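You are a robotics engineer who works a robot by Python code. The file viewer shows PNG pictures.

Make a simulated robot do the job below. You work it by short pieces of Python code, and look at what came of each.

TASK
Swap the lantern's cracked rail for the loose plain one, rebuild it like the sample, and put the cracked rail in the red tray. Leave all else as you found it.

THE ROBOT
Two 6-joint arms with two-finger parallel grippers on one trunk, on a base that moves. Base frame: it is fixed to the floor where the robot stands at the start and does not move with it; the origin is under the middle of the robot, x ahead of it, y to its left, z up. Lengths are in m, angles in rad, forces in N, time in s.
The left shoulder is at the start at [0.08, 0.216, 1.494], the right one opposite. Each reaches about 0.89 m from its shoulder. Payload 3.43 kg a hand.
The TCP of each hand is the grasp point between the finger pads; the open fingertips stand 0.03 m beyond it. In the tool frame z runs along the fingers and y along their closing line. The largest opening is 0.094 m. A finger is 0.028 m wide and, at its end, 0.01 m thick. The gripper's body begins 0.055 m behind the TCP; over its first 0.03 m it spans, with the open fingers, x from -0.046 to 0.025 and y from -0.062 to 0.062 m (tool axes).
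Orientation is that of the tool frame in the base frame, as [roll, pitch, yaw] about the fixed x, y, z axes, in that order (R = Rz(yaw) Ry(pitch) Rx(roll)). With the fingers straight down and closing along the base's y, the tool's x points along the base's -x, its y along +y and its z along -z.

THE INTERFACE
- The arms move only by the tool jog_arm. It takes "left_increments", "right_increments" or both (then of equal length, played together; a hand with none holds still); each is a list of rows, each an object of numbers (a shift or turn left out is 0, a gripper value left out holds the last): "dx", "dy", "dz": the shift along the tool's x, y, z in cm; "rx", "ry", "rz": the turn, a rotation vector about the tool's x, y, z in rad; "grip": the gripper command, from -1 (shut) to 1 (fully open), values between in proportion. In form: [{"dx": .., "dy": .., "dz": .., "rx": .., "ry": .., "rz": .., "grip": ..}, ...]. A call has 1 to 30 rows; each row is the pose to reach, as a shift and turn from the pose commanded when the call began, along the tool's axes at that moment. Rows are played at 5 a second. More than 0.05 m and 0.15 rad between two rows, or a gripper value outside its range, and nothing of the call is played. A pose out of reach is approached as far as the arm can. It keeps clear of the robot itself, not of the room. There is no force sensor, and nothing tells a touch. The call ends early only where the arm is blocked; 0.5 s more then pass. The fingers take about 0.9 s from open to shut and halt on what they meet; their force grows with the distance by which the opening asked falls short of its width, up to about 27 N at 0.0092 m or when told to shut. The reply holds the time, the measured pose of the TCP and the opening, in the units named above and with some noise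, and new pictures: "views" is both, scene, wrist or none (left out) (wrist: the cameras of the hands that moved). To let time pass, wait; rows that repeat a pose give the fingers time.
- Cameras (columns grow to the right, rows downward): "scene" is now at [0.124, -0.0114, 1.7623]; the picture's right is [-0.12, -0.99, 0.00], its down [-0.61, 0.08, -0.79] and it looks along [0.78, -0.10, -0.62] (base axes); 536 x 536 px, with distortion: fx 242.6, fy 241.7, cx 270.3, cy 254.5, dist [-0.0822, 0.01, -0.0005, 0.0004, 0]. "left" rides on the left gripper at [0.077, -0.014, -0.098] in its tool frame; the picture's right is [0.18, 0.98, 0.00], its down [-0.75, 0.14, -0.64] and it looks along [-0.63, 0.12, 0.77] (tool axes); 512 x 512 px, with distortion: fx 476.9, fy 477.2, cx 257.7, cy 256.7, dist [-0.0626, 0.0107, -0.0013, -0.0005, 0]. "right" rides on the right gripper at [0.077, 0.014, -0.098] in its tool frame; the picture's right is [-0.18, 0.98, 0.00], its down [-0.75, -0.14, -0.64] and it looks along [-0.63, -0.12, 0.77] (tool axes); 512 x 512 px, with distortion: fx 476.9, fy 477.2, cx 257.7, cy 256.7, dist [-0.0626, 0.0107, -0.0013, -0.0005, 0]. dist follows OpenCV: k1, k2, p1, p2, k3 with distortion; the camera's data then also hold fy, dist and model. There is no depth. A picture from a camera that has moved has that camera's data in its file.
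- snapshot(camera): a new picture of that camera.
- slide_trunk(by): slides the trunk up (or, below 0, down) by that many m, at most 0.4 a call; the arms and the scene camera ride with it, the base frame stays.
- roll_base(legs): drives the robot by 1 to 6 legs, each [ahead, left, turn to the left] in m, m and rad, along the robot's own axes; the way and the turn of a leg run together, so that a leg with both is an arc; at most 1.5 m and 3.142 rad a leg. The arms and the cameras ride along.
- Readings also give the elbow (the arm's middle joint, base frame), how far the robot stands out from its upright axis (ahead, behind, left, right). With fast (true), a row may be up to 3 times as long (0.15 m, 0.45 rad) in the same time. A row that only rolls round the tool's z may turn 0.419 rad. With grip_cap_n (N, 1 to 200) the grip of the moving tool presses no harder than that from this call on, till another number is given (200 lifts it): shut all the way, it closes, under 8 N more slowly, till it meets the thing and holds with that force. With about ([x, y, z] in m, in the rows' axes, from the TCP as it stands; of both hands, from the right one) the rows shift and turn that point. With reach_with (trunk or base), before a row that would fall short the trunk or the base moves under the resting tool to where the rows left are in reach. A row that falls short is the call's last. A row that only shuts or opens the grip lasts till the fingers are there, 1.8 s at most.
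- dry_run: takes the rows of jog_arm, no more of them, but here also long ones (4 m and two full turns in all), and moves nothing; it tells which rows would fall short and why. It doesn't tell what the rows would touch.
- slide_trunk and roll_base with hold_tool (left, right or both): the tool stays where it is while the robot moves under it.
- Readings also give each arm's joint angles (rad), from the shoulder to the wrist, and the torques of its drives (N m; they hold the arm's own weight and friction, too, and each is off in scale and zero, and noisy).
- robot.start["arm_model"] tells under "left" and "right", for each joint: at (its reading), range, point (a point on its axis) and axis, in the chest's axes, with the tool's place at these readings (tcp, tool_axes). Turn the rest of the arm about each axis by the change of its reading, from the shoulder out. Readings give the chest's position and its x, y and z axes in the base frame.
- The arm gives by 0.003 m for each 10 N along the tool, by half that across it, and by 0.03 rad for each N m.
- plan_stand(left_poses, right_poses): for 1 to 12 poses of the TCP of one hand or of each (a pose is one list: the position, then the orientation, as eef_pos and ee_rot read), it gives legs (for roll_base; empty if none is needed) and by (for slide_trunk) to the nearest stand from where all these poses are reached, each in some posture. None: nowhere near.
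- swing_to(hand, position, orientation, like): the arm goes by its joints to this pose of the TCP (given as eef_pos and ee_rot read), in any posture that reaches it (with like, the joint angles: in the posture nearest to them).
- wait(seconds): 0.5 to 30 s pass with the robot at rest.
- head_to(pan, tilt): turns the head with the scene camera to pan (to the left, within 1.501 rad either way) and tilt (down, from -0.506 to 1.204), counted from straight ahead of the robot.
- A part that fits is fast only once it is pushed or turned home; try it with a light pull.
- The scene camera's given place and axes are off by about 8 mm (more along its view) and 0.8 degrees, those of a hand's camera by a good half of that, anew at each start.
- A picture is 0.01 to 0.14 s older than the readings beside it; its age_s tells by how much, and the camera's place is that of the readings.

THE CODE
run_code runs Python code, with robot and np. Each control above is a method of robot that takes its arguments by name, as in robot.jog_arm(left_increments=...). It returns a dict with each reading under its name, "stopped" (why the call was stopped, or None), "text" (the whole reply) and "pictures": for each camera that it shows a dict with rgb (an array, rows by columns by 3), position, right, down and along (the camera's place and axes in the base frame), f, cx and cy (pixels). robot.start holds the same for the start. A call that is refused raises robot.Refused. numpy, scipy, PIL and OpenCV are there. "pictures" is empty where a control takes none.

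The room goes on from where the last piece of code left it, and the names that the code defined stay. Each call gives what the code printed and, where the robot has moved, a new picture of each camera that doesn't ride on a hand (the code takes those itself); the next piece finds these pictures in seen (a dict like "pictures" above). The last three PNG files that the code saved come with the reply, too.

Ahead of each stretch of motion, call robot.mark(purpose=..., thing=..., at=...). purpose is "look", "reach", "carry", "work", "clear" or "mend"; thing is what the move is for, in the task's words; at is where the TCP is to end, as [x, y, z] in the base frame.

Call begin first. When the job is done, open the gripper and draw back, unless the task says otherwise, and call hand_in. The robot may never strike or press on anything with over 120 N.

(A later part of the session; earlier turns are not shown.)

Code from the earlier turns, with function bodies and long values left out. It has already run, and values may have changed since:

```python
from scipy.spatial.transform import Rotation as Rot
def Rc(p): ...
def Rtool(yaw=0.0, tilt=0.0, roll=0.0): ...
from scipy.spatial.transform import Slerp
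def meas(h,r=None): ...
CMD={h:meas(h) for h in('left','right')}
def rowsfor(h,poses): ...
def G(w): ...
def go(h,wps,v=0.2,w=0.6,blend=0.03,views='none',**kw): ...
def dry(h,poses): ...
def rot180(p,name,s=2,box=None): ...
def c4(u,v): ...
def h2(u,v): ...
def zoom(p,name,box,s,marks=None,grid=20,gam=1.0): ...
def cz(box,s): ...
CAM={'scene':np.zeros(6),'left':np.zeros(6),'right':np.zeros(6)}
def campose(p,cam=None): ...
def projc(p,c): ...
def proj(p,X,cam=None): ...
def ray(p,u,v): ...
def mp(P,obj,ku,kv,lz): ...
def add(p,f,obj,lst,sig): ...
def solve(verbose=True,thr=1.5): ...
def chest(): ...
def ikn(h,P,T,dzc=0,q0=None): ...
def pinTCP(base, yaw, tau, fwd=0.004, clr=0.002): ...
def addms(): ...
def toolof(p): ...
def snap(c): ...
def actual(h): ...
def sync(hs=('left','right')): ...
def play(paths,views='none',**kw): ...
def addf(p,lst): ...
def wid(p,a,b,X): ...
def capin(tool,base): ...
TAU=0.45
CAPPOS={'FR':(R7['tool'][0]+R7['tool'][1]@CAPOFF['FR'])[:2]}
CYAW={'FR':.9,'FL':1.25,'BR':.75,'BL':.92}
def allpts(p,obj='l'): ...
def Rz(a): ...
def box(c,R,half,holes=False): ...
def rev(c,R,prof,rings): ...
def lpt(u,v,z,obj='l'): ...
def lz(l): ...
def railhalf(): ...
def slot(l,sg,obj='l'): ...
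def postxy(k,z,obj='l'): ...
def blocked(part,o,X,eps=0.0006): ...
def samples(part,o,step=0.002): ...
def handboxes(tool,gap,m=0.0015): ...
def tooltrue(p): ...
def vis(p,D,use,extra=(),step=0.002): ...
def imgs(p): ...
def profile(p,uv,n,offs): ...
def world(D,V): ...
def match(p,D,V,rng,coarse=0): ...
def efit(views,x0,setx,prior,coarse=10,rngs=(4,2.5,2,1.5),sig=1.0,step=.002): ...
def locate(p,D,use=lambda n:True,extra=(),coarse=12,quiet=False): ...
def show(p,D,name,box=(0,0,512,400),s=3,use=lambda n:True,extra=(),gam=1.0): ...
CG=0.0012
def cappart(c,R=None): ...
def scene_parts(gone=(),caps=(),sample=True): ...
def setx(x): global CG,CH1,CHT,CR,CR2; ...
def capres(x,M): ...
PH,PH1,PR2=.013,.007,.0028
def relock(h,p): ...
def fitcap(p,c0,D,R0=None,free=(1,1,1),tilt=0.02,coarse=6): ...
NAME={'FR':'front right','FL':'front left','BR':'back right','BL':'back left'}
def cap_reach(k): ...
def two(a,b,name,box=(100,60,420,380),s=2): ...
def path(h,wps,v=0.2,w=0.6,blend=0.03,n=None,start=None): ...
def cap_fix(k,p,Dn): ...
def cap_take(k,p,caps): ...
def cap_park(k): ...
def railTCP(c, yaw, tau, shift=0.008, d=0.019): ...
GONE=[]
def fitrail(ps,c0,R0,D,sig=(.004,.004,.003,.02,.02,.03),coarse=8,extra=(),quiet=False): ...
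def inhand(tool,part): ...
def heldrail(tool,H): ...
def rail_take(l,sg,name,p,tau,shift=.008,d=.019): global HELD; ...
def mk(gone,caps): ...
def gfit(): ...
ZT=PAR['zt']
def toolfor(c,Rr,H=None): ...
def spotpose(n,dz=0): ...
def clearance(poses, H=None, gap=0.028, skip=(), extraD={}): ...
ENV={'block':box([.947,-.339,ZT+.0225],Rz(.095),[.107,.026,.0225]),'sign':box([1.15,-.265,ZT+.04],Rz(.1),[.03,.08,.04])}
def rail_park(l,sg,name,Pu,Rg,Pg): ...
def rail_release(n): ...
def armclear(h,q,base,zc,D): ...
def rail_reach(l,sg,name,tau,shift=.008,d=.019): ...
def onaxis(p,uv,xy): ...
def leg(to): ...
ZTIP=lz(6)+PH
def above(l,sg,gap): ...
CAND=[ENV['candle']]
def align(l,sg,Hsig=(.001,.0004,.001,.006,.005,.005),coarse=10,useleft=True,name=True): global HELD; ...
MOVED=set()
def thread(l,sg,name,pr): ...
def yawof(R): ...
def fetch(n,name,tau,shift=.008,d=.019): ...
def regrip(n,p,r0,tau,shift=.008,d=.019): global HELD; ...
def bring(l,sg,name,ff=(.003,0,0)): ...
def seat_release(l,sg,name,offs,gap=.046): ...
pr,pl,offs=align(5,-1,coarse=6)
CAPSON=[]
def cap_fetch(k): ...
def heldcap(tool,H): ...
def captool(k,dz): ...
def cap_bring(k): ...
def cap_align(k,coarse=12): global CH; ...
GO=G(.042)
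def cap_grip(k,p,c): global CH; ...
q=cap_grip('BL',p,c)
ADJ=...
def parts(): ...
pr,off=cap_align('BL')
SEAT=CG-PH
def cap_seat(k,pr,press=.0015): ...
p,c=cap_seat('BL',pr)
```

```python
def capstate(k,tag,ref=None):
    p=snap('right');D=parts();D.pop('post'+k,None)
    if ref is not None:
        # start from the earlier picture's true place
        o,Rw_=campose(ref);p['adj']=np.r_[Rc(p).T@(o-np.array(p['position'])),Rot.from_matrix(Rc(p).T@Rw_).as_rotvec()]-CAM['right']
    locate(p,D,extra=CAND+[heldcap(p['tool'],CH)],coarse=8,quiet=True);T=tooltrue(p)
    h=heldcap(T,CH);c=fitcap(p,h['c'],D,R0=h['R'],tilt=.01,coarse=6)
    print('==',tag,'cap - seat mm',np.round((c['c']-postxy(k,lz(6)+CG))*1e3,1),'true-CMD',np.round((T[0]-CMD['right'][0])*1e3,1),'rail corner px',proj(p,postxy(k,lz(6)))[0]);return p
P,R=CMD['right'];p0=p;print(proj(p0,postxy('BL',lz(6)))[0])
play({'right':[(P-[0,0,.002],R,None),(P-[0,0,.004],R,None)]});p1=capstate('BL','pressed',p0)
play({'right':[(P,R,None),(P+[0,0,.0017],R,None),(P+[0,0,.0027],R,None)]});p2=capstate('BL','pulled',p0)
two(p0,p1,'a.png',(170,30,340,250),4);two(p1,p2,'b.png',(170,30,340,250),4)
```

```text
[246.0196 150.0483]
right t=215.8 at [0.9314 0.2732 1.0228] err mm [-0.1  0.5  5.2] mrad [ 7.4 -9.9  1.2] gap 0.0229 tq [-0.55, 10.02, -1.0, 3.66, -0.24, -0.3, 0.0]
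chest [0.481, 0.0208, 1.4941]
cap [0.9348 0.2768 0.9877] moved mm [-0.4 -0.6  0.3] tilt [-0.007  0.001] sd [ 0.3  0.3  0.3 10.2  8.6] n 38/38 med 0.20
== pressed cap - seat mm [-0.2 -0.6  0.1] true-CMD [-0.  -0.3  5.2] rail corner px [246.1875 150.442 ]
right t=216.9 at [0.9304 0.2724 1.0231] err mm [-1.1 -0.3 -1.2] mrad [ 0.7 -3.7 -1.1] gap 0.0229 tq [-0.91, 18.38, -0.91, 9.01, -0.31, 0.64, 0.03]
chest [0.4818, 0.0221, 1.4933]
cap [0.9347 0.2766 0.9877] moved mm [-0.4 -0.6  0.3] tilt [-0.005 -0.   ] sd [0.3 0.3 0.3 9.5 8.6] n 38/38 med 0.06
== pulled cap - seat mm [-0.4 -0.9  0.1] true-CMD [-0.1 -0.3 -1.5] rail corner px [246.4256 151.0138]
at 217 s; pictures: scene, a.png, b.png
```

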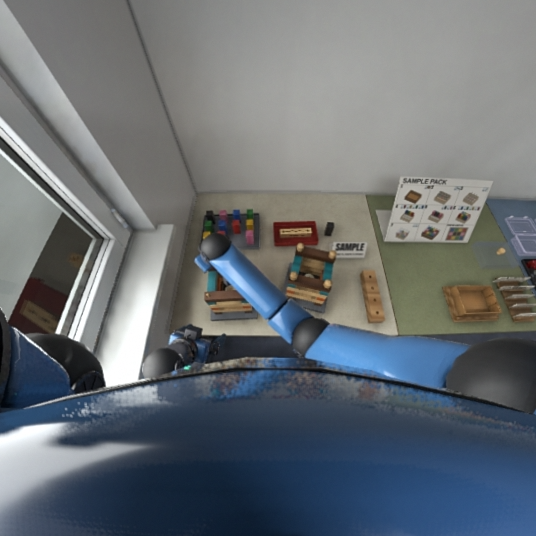

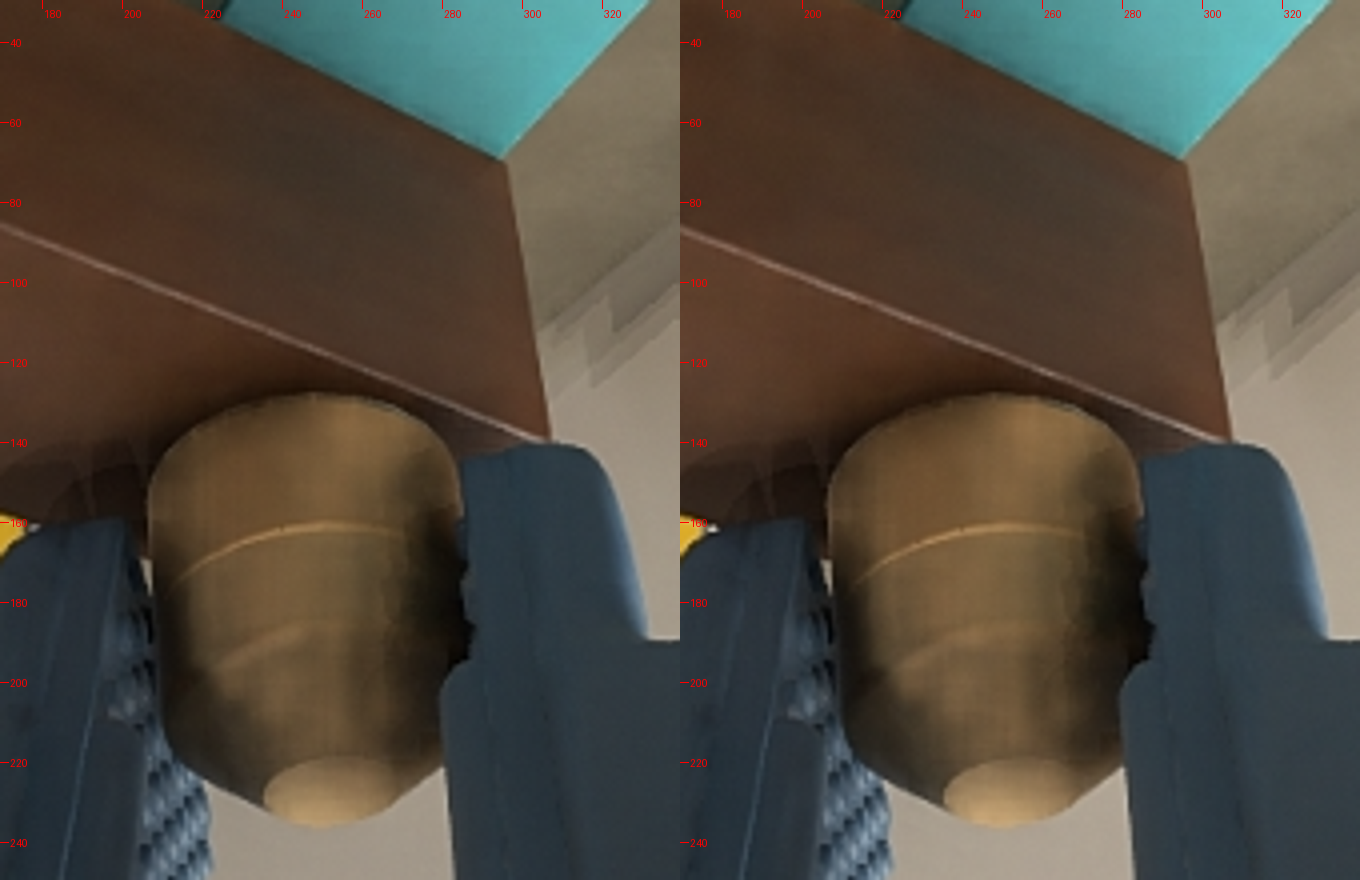

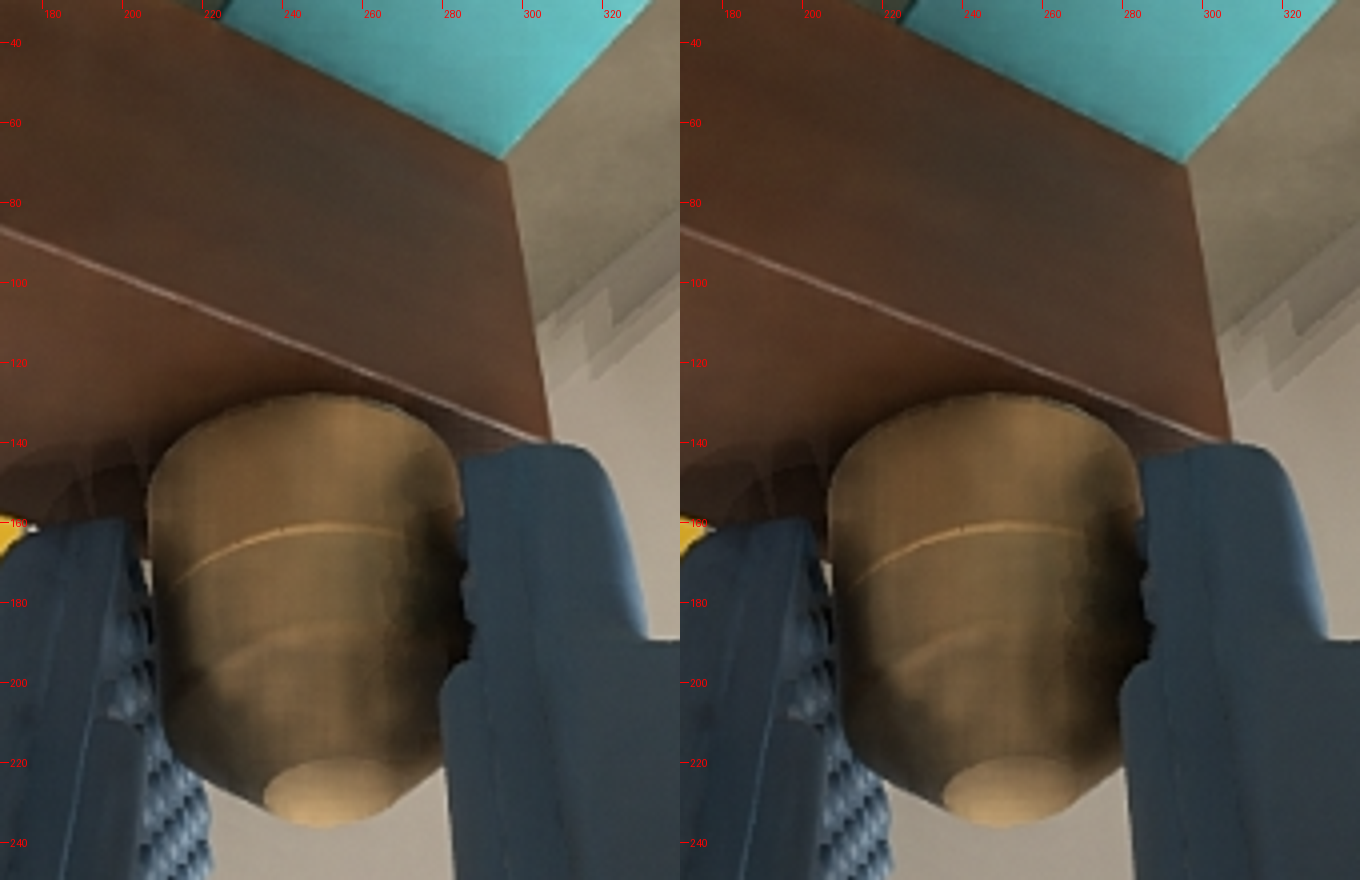

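```python
def cap_release(k,down):
    P,R=CMD['right'];P=P-[0,0,down];robot.mark(purpose='clear',thing='lantern cap (%s)'%NAME[k],at=np.r_[P[:2],1.068].tolist())
    play({'right':[(P,R,None),(P,R,GO)]});CAPSON.append(k)
    p=snap('right');D=parts();locate(p,D,extra=CAND,coarse=8);D.pop('lcap'+k);c=fitcap(p,postxy(k,lz(6)+CG),D,tilt=.02,coarse=4);relock('right',p);return p
pb=cap_release('BL',.002);zoom(pb,'b.png',(100,40,420,300),2)
p,c=cap_fetch('BR');q=cap_grip('BR',p,c);two(p,q,'c.png')
cap_bring('BR');pr,off=cap_align('BR')
```

```text
right t=218.8 at [0.931  0.2726 1.0217] err mm [-0.5 -0.1 -0.6] mrad [ 2.2 -9.9 -0.3] gap 0.042 tq [-1.11, 16.3, -0.43, 7.39, -0.09, 0.52, 0.01]
chest [0.4815, 0.0218, 1.4934]
locate right n 227/229 med 0.25 true TCP [0.931  0.2723 1.022 ] true-read mm [-0.  -0.3  0.3] mrad [-1.1 -0.1  2. ] sd [0.4 0.3 0.2 2.2 2.7 1.1]
cap [0.9353 0.2776 0.9874] moved mm [ 0.2  0.1 -0.2] tilt [-0.011  0.005] sd [ 0.2  0.2  0.2 10.  10. ] n 89/90 med 0.24
clearance {'b': (0.032, 's5-', 10), 'c': (0.1, 'postFR', 0), 'f': (0.005, 'capFL', 15)} of 16
every row is in reach 18
right t=222.8 at [ 0.8126 -0.0829  0.82  ] err mm [-1.4  0.   1. ] mrad [ 1.3 -1.3  1.5] gap 0.042 tq [-0.7, -0.18, -0.9, 6.66, -0.06, 0.42, -0.06]
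chest [0.4817, 0.0218, 1.4934]
cap [ 0.8196 -0.0806  0.7827] moved mm [-1.6  0.7 -0.3] tilt [-0.  0.] sd [0.3 0.1 0.2 2.8 3. ] n 88/89 med 0.21
corr mm [ 1.8115  0.687  -2.2233]
right t=223.8 at [ 0.8137 -0.0827  0.8168] err mm [-0.8 -0.5 -1. ] mrad [ 2.2 -0.4 -9.1] gap 0.0225 tq [-0.59, 0.53, -0.97, 6.43, -0.1, 0.44, -0.09]
chest [0.4813, 0.0217, 1.4934]
cap [ 0.8188 -0.0811  0.7827] moved mm [-0.1 -0.   1. ] tilt [0. 0.] sd [0.5 0.1 0.3 3.  3. ] n 34/35 med 0.23
planned [0.0104 0.     0.034 ] held [0.0101 0.     0.033 ]
clearance {'b': (0.035, 's5-', 0), 'c': (0.098, 'postFR', 11), 'f': (0.026, 'postBR', 11)} of 12
every row is in reach 16
right t=227.5 at [0.9494 0.1611 1.0392] err mm [ 0.2 -0.3 -0.8] mrad [ 2.1  2.4 -6. ] gap 0.0225 tq [-0.61, 12.6, -0.81, 7.39, -0.11, 0.4, 0.08]
chest [0.482, 0.0224, 1.4934]
locate right n 360/365 med 0.25 true TCP [0.9509 0.1617 1.0395] true-read mm [1.5 0.5 0.2] mrad [-2.2  6.1 -7.1] sd [0.3 0.2 0.2 1.4 1.5 0.9]
cap [0.9547 0.1653 1.0052] moved mm [ 0.2  0.1 -0.1] tilt [-0.  0.] sd [0.4 0.3 0.3 3.  3. ] n 36/36 med 0.24
cap-tip mm (fwd,left,up): as gripped [ 1.2 -0.9  6.4] as seen [ 1.4 -1.   6.4] true-CMD [ 1.7  0.2 -0.5]
at 227 s; pictures: scene, b.png, c.png, a.png
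```

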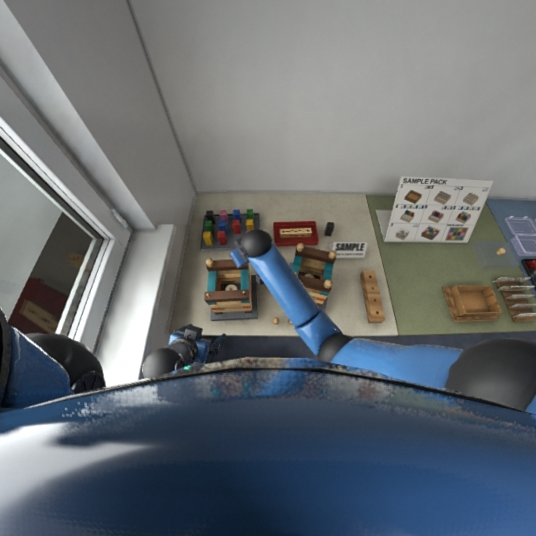

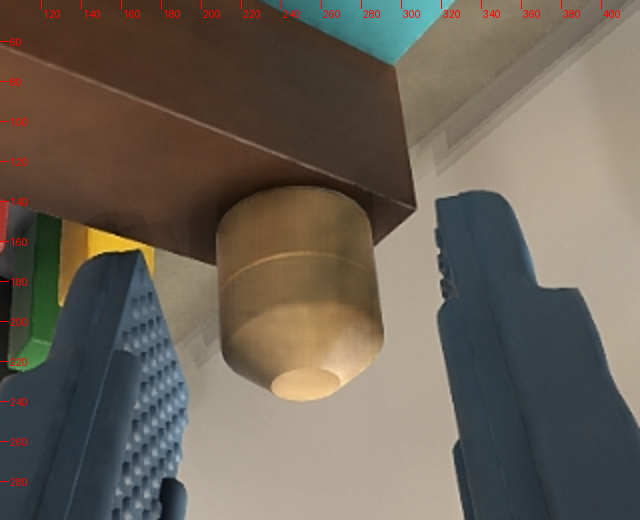

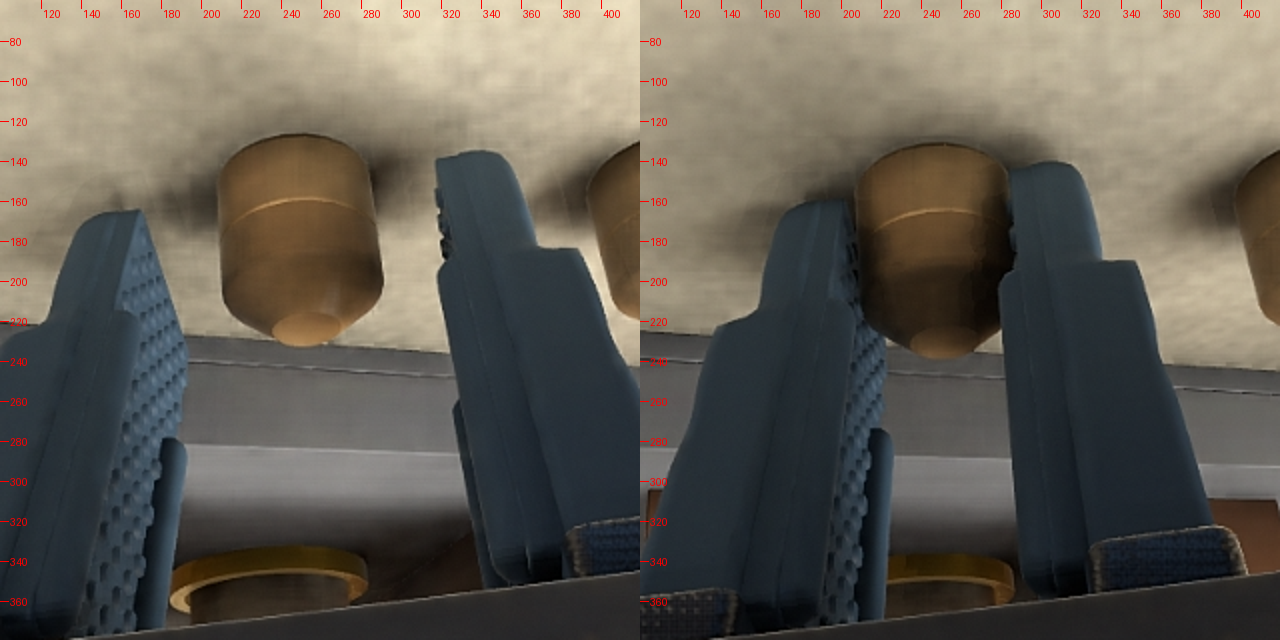

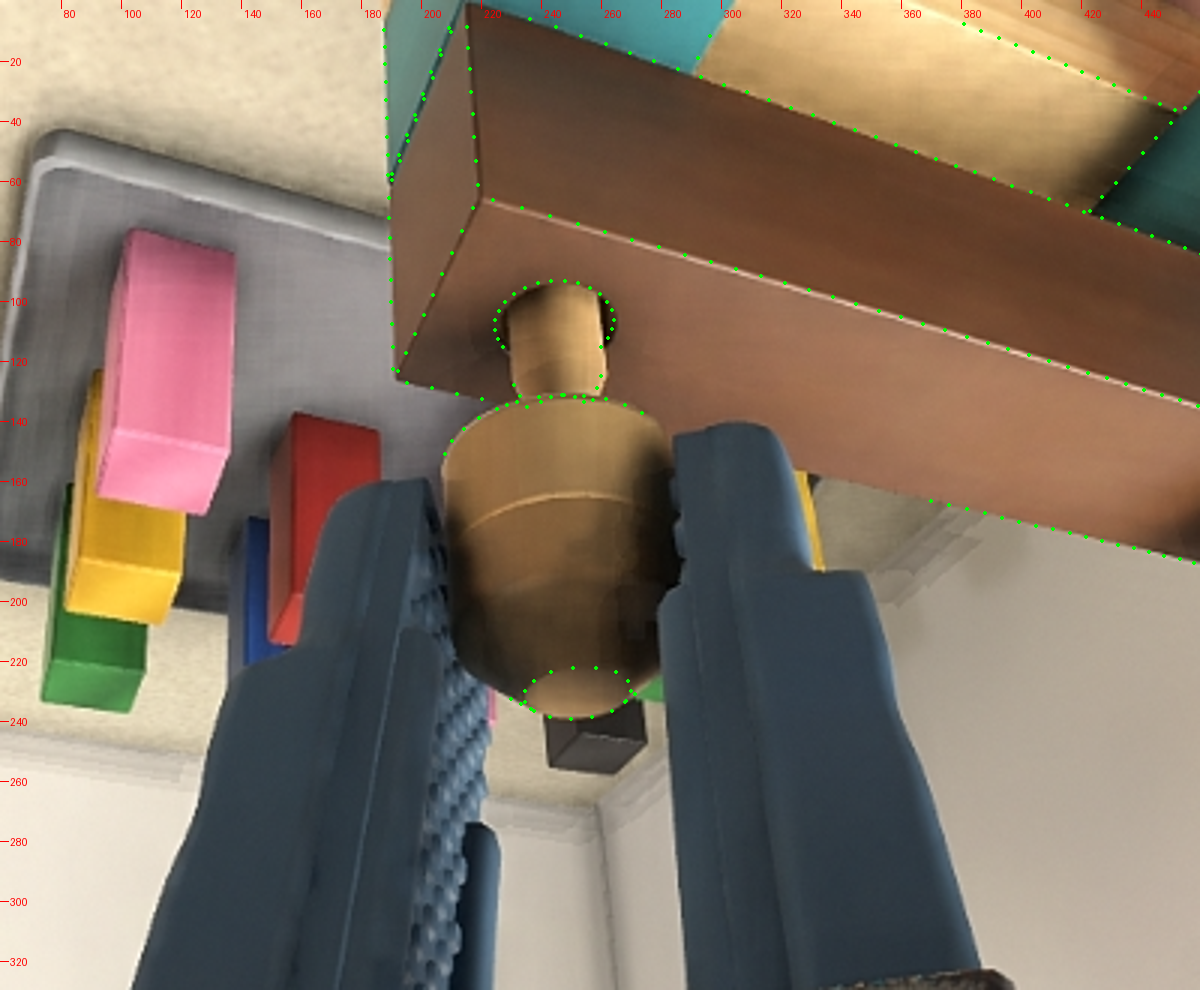

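```python
def cap_home(k,pr):
    p,c=cap_seat(k,pr,press=.001);e=c['c']-postxy(k,lz(6)+CG)
    assert abs(e[2])<.003 and np.hypot(*e[:2])<.002,e
    P,R=CMD['right'];lag=tooltrue(p)[0][2]-P[2];Pn=P+[0,0,lag-max(e[2],0)*0]
    play({'right':[(Pn-[0,0,.003],R,None),(Pn-[0,0,.0053],R,None)]});p1=capstate(k,'pressed',p)
    Pn=np.r_[P[:2],tooltrue(p1)[0][2]]
    play({'right':[(Pn-[0,0,.002],R,None),(Pn,R,None),(Pn+[0,0,.0012],R,None)]});p2=capstate(k,'pulled',p1)
    two(p1,p2,'c.png',(170,30,340,250),4);return p1,p2
p1,p2=cap_home('BR',pr)
```

```text
right t=229.1 at [0.9471 0.1611 1.0215] err mm [-2.  -0.3  0.7] mrad [ -0.2 -10.   10. ] gap 0.0225 tq [-1.4, 10.0, -1.08, 6.87, -0.14, 0.33, 0.08]
chest [0.4815, 0.0218, 1.4931]
locate right n 407/411 med 0.28 true TCP [0.9482 0.1611 1.0223] true-read mm [ 1.2 -0.   0.8] mrad [-3.6  8.  -7.3] sd [0.2 0.2 0.2 1.1 1.2 0.8]
cap [0.9518 0.1645 0.9884] moved mm [-0.4 -0.1  0.2] tilt [-0.002  0.001] sd [0.4 0.3 0.3 8.2 8.9] n 37/37 med 0.24
cap - seat mm [-1.2 -0.6  0.7] true-CMD [-0.8 -0.3  1.5]
right t=229.7 at [0.9485 0.1617 1.0207] err mm [-0.5  0.3  3.7] mrad [  2.3 -12.1   7.4] gap 0.0225 tq [-1.15, 6.71, -0.68, 2.94, -0.07, -0.33, -0.02]
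chest [0.4807, 0.0211, 1.4921]
cap [0.9518 0.165  0.9882] moved mm [-0.5 -0.1  0.3] tilt [-0.003  0.002] sd [0.4 0.3 0.3 8.4 8.9] n 36/37 med 0.19
== pressed cap - seat mm [-1.2 -0.   0.6] true-CMD [-1.   0.1  5.1] rail corner px [243.6028 152.6665]
right t=230.9 at [0.9475 0.1605 1.0208] err mm [-1.5 -0.9 -2.6] mrad [-0.7 -5.9  7.5] gap 0.0225 tq [-1.07, 14.8, -0.81, 8.89, -0.17, 0.75, -0.06]
chest [0.4816, 0.021, 1.4946]
cap [0.9524 0.1649 0.9883] moved mm [-0.4 -0.1  0.3] tilt [-0.004  0.   ] sd [0.4 0.3 0.3 8.6 8.9] n 37/37 med 0.21
== pulled cap - seat mm [-0.6 -0.2  0.7] true-CMD [-0.2  0.1 -1.1] rail corner px [244.8888 151.6282]
at 231 s; pictures: scene, b.png, c.png
```

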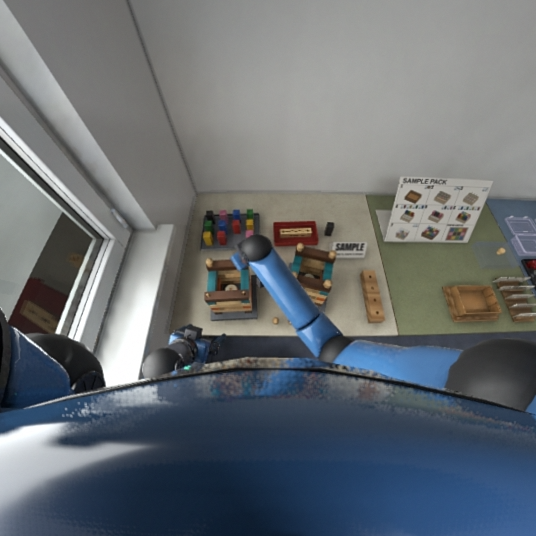

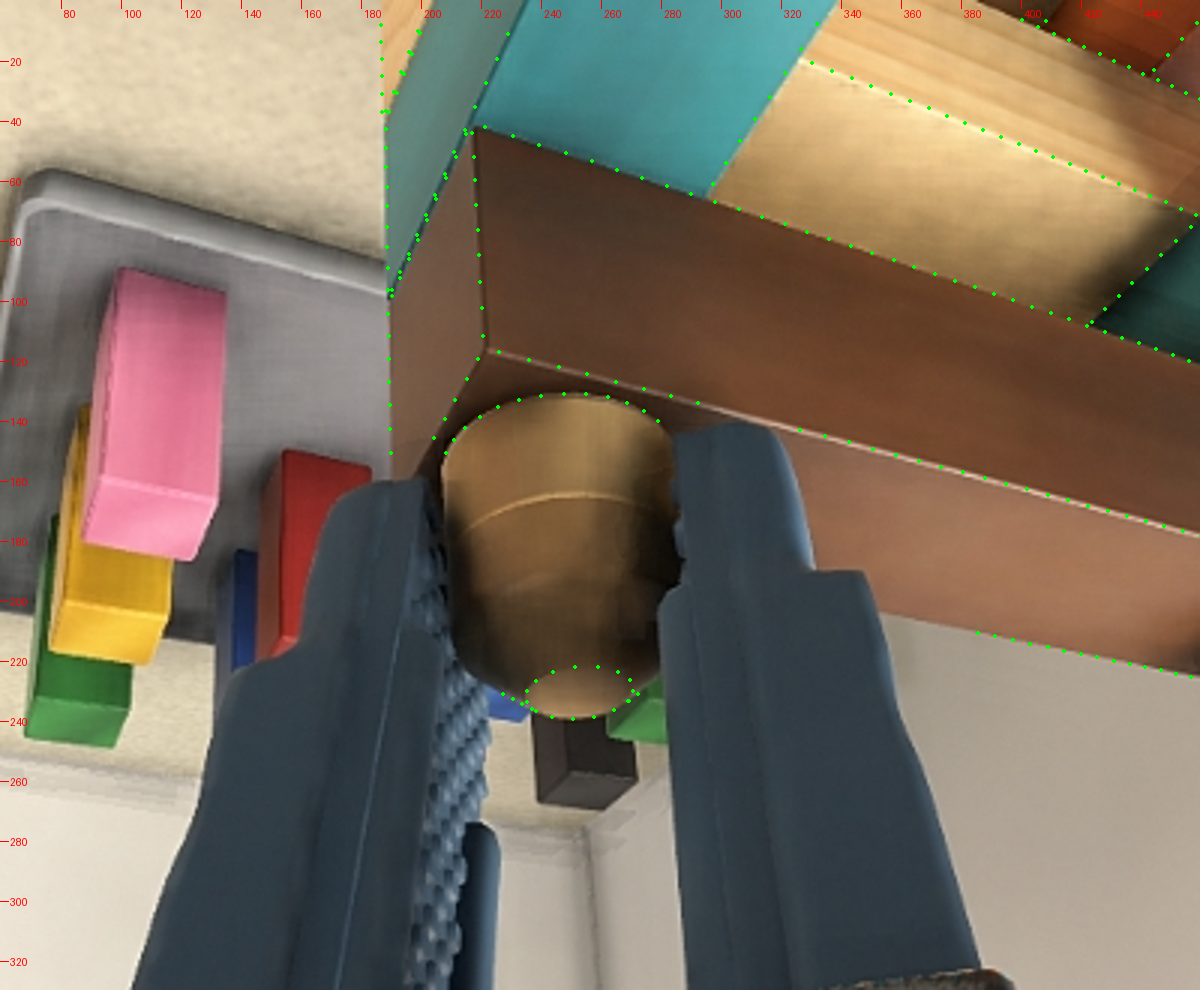

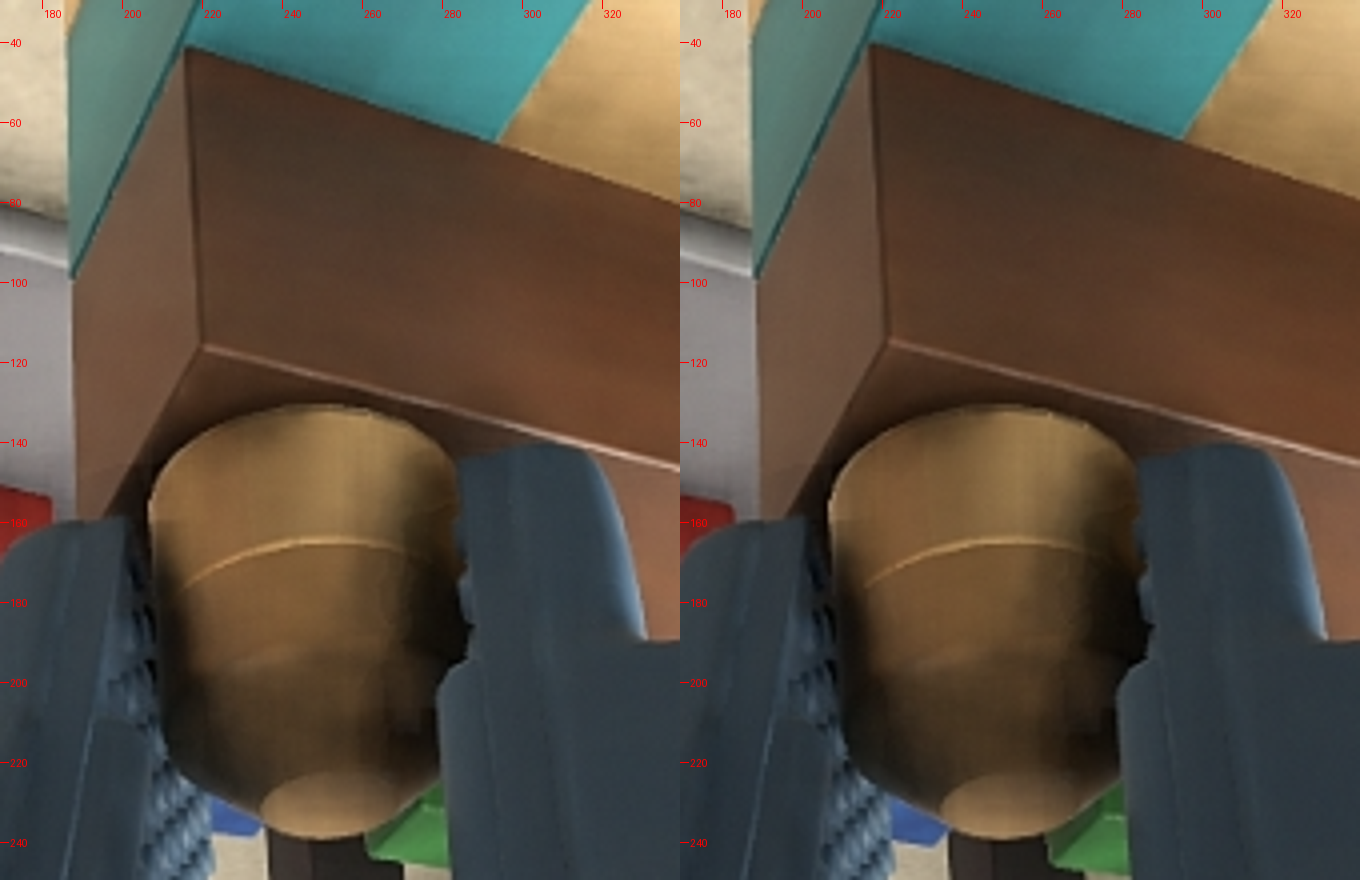

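```python
pb=cap_release('BR',.0016);zoom(pb,'b.png',(100,40,512,300),2)
p,c=cap_fetch('FL');q=cap_grip('FL',p,c);two(p,q,'c.png')
cap_bring('FL');pr,off=cap_align('FL')
```

```text
right t=232.2 at [0.9477 0.1602 1.0211] err mm [-1.4 -1.2 -0.7] mrad [-1.4 -5.2  7.6] gap 0.0415 tq [-1.38, 12.1, -0.64, 6.83, -0.11, 0.54, -0.04]
chest [0.4813, 0.0208, 1.4947]
locate right n 474/484 med 0.31 true TCP [0.9492 0.1611 1.0217] true-read mm [1.5 0.9 0.7] mrad [ 0.7  4.7 -2.4] sd [0.2 0.2 0.2 1.1 0.9 0.7]
cap [0.9536 0.1656 0.9874] moved mm [ 0.6  0.5 -0.2] tilt [-0.004  0.01 ] sd [ 0.3  0.2  0.2  8.7 11.1] n 89/90 med 0.21
clearance {'b': (0.043, 's3-', 9), 'c': (0.103, 'capFR', 12), 'f': (0.004, 'capFR', 12)} of 13
every row is in reach 15
right t=235.7 at [ 0.8127 -0.0225  0.8184] err mm [ 2.2  0.3 -0.7] mrad [-5.7 -8.6  8.7] gap 0.0415 tq [-1.43, 0.7, -0.68, 6.35, -0.34, 0.45, 0.04]
chest [0.4815, 0.0209, 1.4947]
cap [ 0.8165 -0.0198  0.782 ] moved mm [-1.2  1.5 -1. ] tilt [-0.  0.] sd [0.3 0.1 0.2 2.7 3. ] n 87/89 med 0.25
corr mm [-1.344   1.1113 -1.3236]
right t=236.4 at [ 0.8108 -0.0225  0.8169] err mm [-0.6 -1.  -0.2] mrad [ 1.8  1.7 -9.6] gap 0.0225 tq [-0.61, 1.57, -0.63, 6.91, -0.3, 0.49, -0.07]
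chest [0.4814, 0.0208, 1.4947]
cap [ 0.8163 -0.0207  0.7827] moved mm [0.3 0.2 0.9] tilt [-0.  0.] sd [0.4 0.1 0.3 2.9 3. ] n 34/35 med 0.24
planned [0.0104 0.     0.034 ] held [0.0097 0.0001 0.0333]
clearance {'b': (0.045, 's5-', 0), 'c': (0.102, 'postFR', 11), 'f': (0.026, 'postFL', 11)} of 12
every row is in reach 16
right t=240.1 at [0.822  0.2525 1.0407] err mm [ 1.1 -1.5  0.6] mrad [-0.6 -1.5 -5.1] gap 0.0225 tq [-1.52, 11.38, -0.73, 7.65, -0.05, 0.58, 0.07]
chest [0.4827, 0.0219, 1.4932]
locate right n 459/467 med 0.23 true TCP [0.8222 0.2531 1.041 ] true-read mm [0.2 0.6 0.3] mrad [ 3.  4. -1.] sd [0.2 0.2 0.2 0.9 1.2 0.8]
cap [0.8238 0.2588 1.0068] moved mm [-0.1  0.1 -0. ] tilt [-0. -0.] sd [0.2 0.4 0.3 3.  3. ] n 34/35 med 0.21
cap-tip mm (fwd,left,up): as gripped [-0.4 -1.4  8. ] as seen [-0.3 -1.3  8. ] true-CMD [ 1.3 -0.9  1. ]
at 240 s; pictures: scene, b.png, c.png, a.png
```

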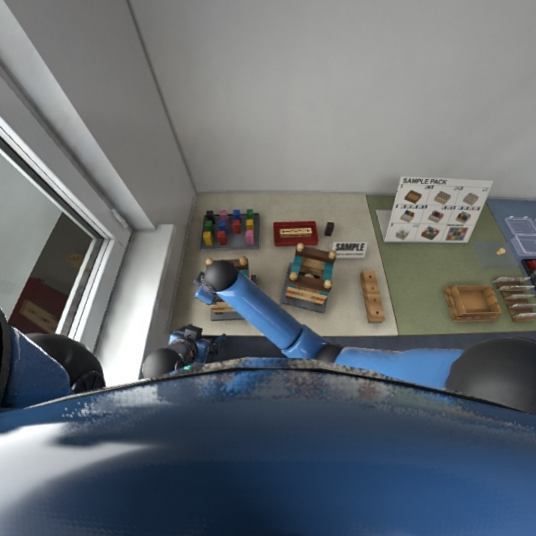

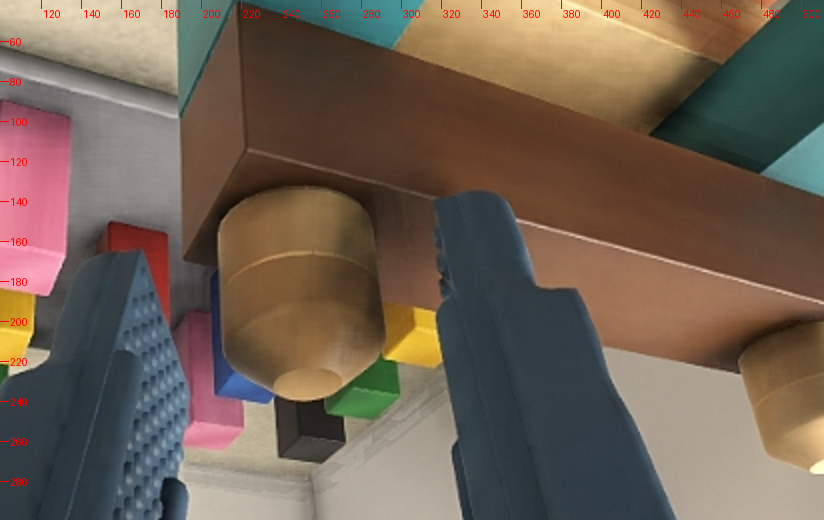

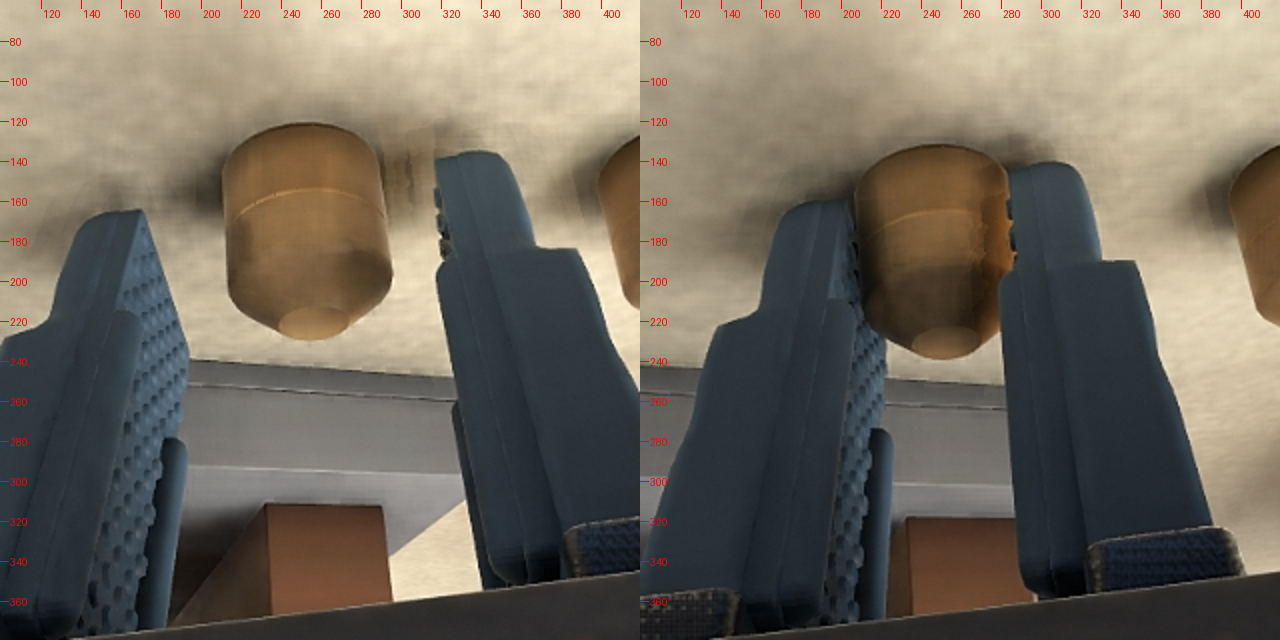

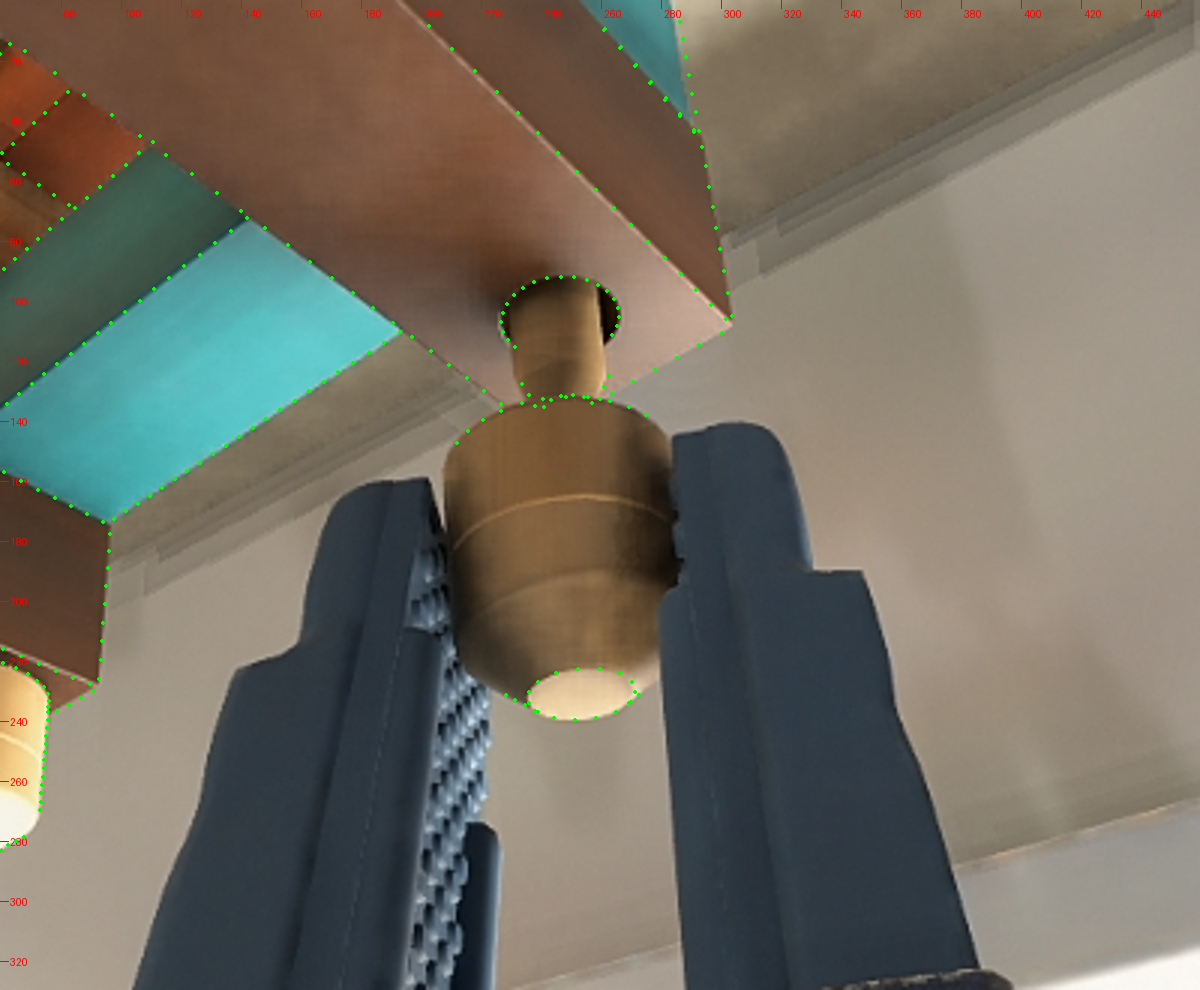

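```python
p1,p2=cap_home('FL',pr)
```

```text
right t=241.7 at [0.8208 0.2534 1.0226] err mm [-0.2 -0.5  1.8] mrad [6.5 0.2 2.9] gap 0.0225 tq [-0.62, 10.16, -1.32, 5.97, 0.12, 0.17, -0.07]
chest [0.4812, 0.0216, 1.4943]
locate right n 408/418 med 0.24 true TCP [0.821  0.2536 1.0223] true-read mm [ 0.2  0.2 -0.3] mrad [-1.2  3.1 -1.8] sd [0.3 0.2 0.2 1.  1.4 0.8]
cap [0.8224 0.2589 0.9884] moved mm [-0.2 -0.5  0.2] tilt [-0.006 -0.004] sd [0.3 0.4 0.3 9.8 8.7] n 36/36 med 0.07
cap - seat mm [-0.3 -0.6  0.7] true-CMD [ 0.  -0.3  1.5]
right t=242.3 at [0.8203 0.2527 1.0219] err mm [-0.7 -1.2  4.9] mrad [ 9.2 -2.5  3.3] gap 0.0225 tq [-1.4, 7.0, -0.83, 3.67, -0.18, -0.3, 0.05]
chest [0.4802, 0.0195, 1.494]
cap [0.8225 0.2591 0.9884] moved mm [-0.2 -0.6  0.4] tilt [-0.009 -0.003] sd [ 0.3  0.4  0.3 10.9  8.5] n 36/36 med 0.22
== pressed cap - seat mm [-0.1 -0.4  0.7] true-CMD [ 0.1 -0.1  5.2] rail corner px [245.9372 151.4195]
right t=243.3 at [0.8203 0.2533 1.0216] err mm [-0.7 -0.6 -1.8] mrad [ 2.9 -0.1  3.2] gap 0.0225 tq [-0.91, 12.63, -0.45, 7.82, -0.02, 0.56, 0.04]
chest [0.4817, 0.0221, 1.494]
cap [0.8226 0.2588 0.9884] moved mm [-0.2 -0.5  0.3] tilt [-0.004 -0.003] sd [0.3 0.4 0.3 9.1 8.5] n 36/36 med 0.08
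== pulled cap - seat mm [-0.1 -0.7  0.7] true-CMD [ 0.2 -0.3 -1.1] rail corner px [246.629  152.0927]
at 243 s; pictures: scene, b.png, c.png
```

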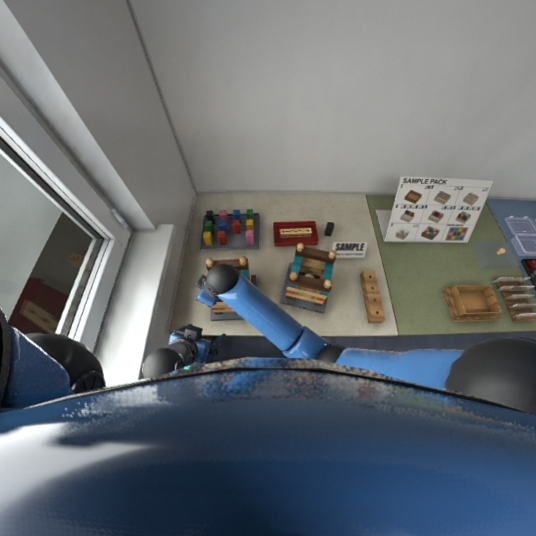

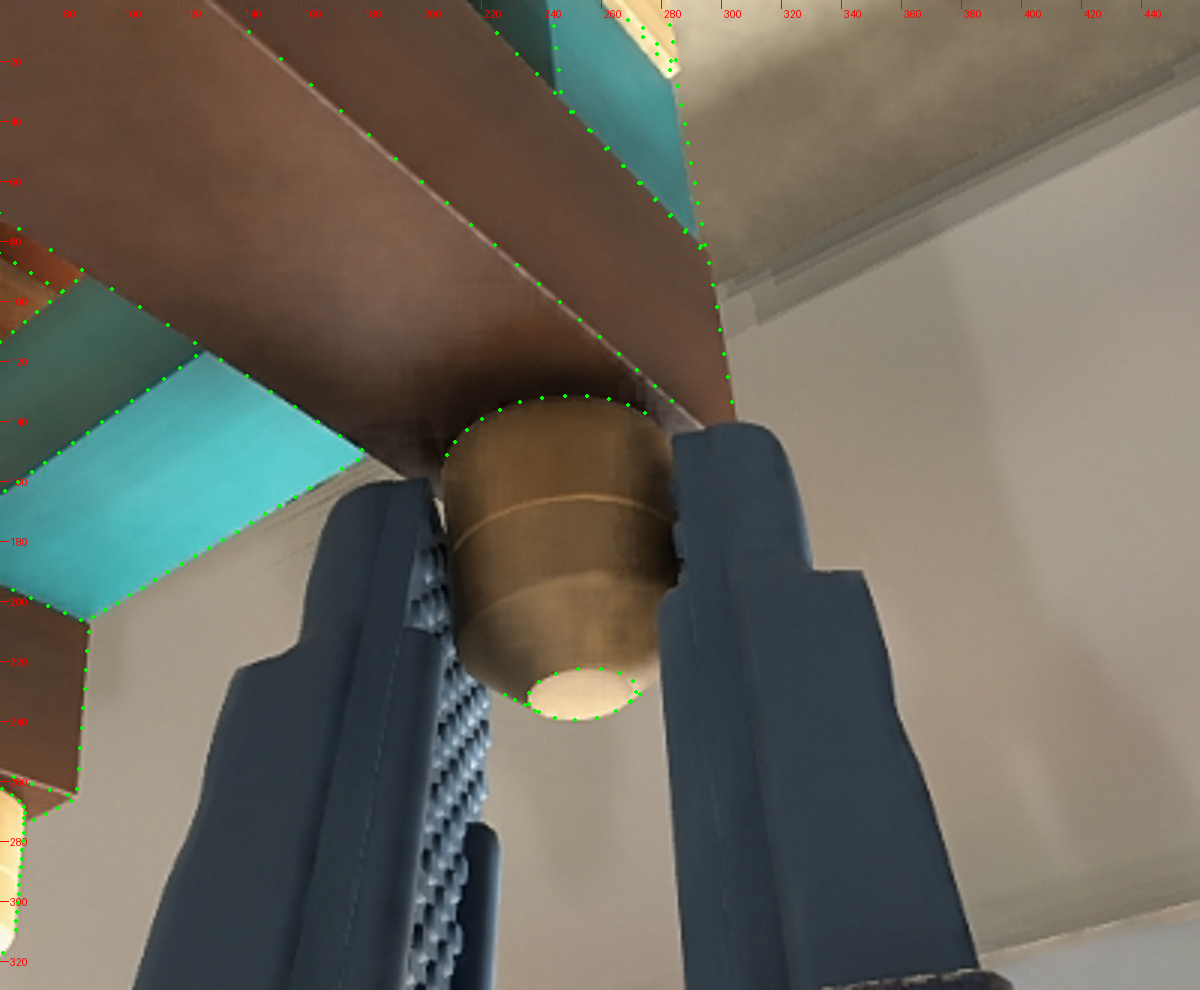

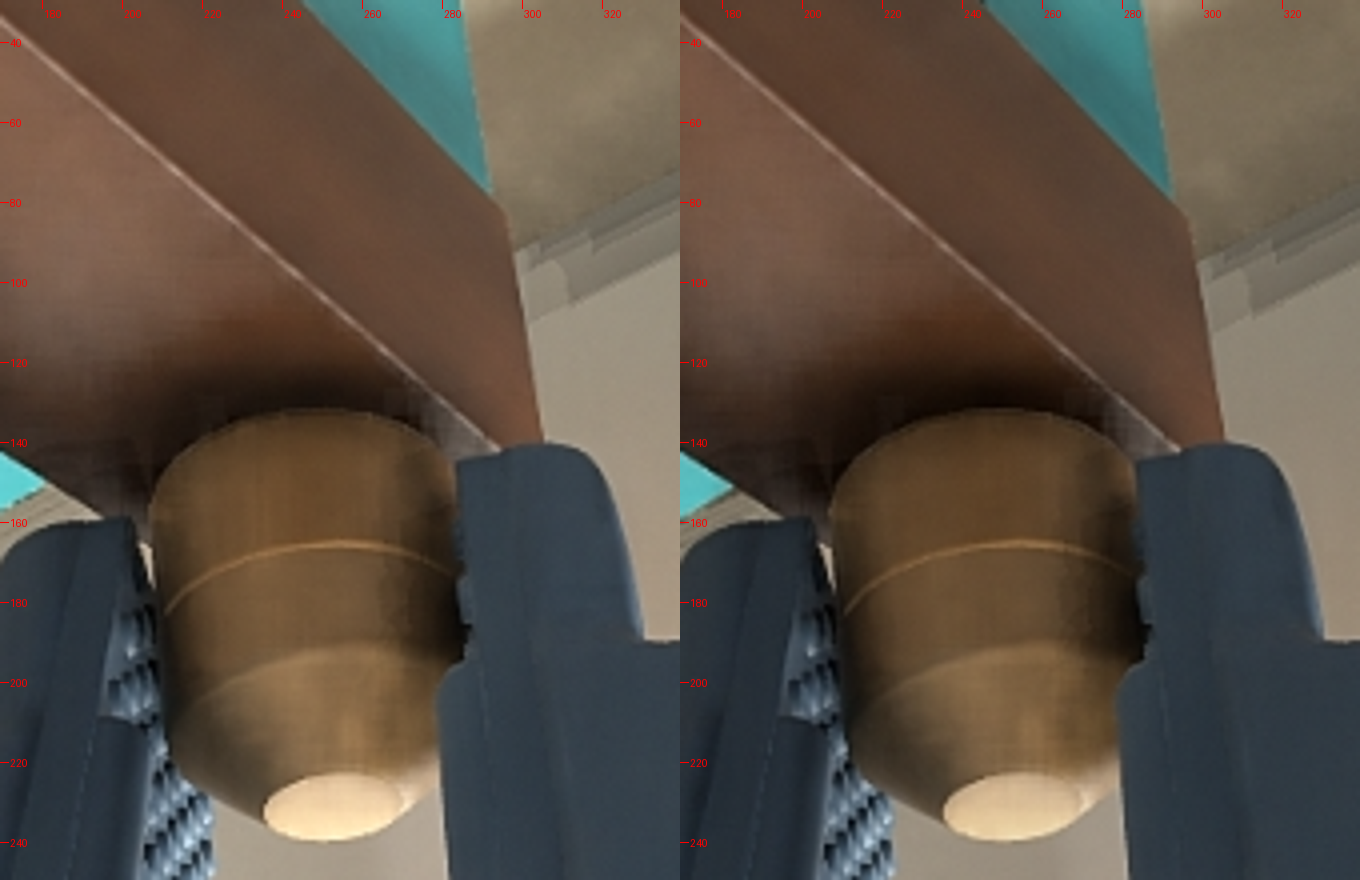

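```python
pb=cap_release('FL',.0016);zoom(pb,'b.png',(0,40,420,340),2)
p,c=cap_fetch('FR');q=cap_grip('FR',p,c);two(p,q,'c.png')
cap_bring('FR');pr,off=cap_align('FR')
```

```text
right t=244.1 at [0.8197 0.2518 1.0219] err mm [-1.3 -2.1  0.1] mrad [ 1.3 -1.1  1.4] gap 0.0425 tq [-1.08, 11.76, -0.88, 7.31, 0.02, 0.48, 0.08]
chest [0.4812, 0.0219, 1.4941]
locate right n 416/433 med 0.26 true TCP [0.8199 0.2542 1.0217] true-read mm [ 0.1  2.4 -0.2] mrad [-1.   1.2 -2.8] sd [0.2 0.1 0.2 0.9 1.  0.9]
cap [0.8233 0.2601 0.9873] moved mm [ 0.6  0.6 -0.3] tilt [-0.017  0.003] sd [ 0.2  0.3  0.2 11.7  8.1] n 89/90 med 0.25
clearance {'b': (0.039, 'l5-', 8), 'c': (0.123, 'postFR', 0), 'f': (0.027, 'lplate', 13)} of 14
every row is in reach 16
right t=247.6 at [0.8046 0.0354 0.8181] err mm [ 0.1 -1.4 -0.9] mrad [ 3.5 -3.   3.2] gap 0.0425 tq [-1.09, 3.12, -0.76, 7.05, -0.4, 0.46, -0.01]
chest [0.4818, 0.0221, 1.494]
cap [0.8105 0.0386 0.782 ] moved mm [-1.2  0.2 -1. ] tilt [0.001 0.   ] sd [0.3 0.1 0.2 3.  3. ] n 88/89 med 0.24
corr mm [ 0.684   1.6016 -1.0468]
right t=248.7 at [0.8061 0.0367 0.8171] err mm [ 0.8 -0.2  0. ] mrad [ 1.9 -3.9 -2.5] gap 0.023 tq [-1.01, 3.35, -0.71, 6.8, -0.35, 0.37, -0.02]
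chest [0.4814, 0.0217, 1.4941]
cap [0.8104 0.0381 0.7824] moved mm [-1.  -0.3  0.4] tilt [0. 0.] sd [0.4 0.1 0.3 3.  3. ] n 38/38 med 0.22
planned [0.0104 0.     0.034 ] held [ 0.0111 -0.      0.0332]
clearance {'b': (0.041, 'l5-', 0), 'c': (0.133, 'l5-', 1), 'f': (0.027, 'postFR', 8)} of 9
every row is in reach 13
right t=251.7 at [0.8398 0.1445 1.0413] err mm [1.9 0.8 0.7] mrad [-0.8  0.9  2.4] gap 0.023 tq [-0.89, 7.82, -0.51, 7.33, 0.08, 0.6, 0.03]
chest [0.4817, 0.0221, 1.4941]
locate right n 1038/1063 med 0.29 true TCP [0.8401 0.145  1.0411] true-read mm [ 0.4  0.6 -0.1] mrad [-0.1  2.3 -4.9] sd [0.1 0.1 0.1 0.5 0.4 0.4]
cap [0.8426 0.1484 1.0066] moved mm [-0.2 -0.1  0.2] tilt [-0. -0.] sd [0.3 0.3 0.3 2.9 3. ] n 38/38 med 0.23
cap-tip mm (fwd,left,up): as gripped [ 2.4 -0.9  7.6] as seen [ 2.2 -0.7  7.7] true-CMD [2.3 1.4 0.6]
at 252 s; pictures: scene, b.png, c.png, a.png
```

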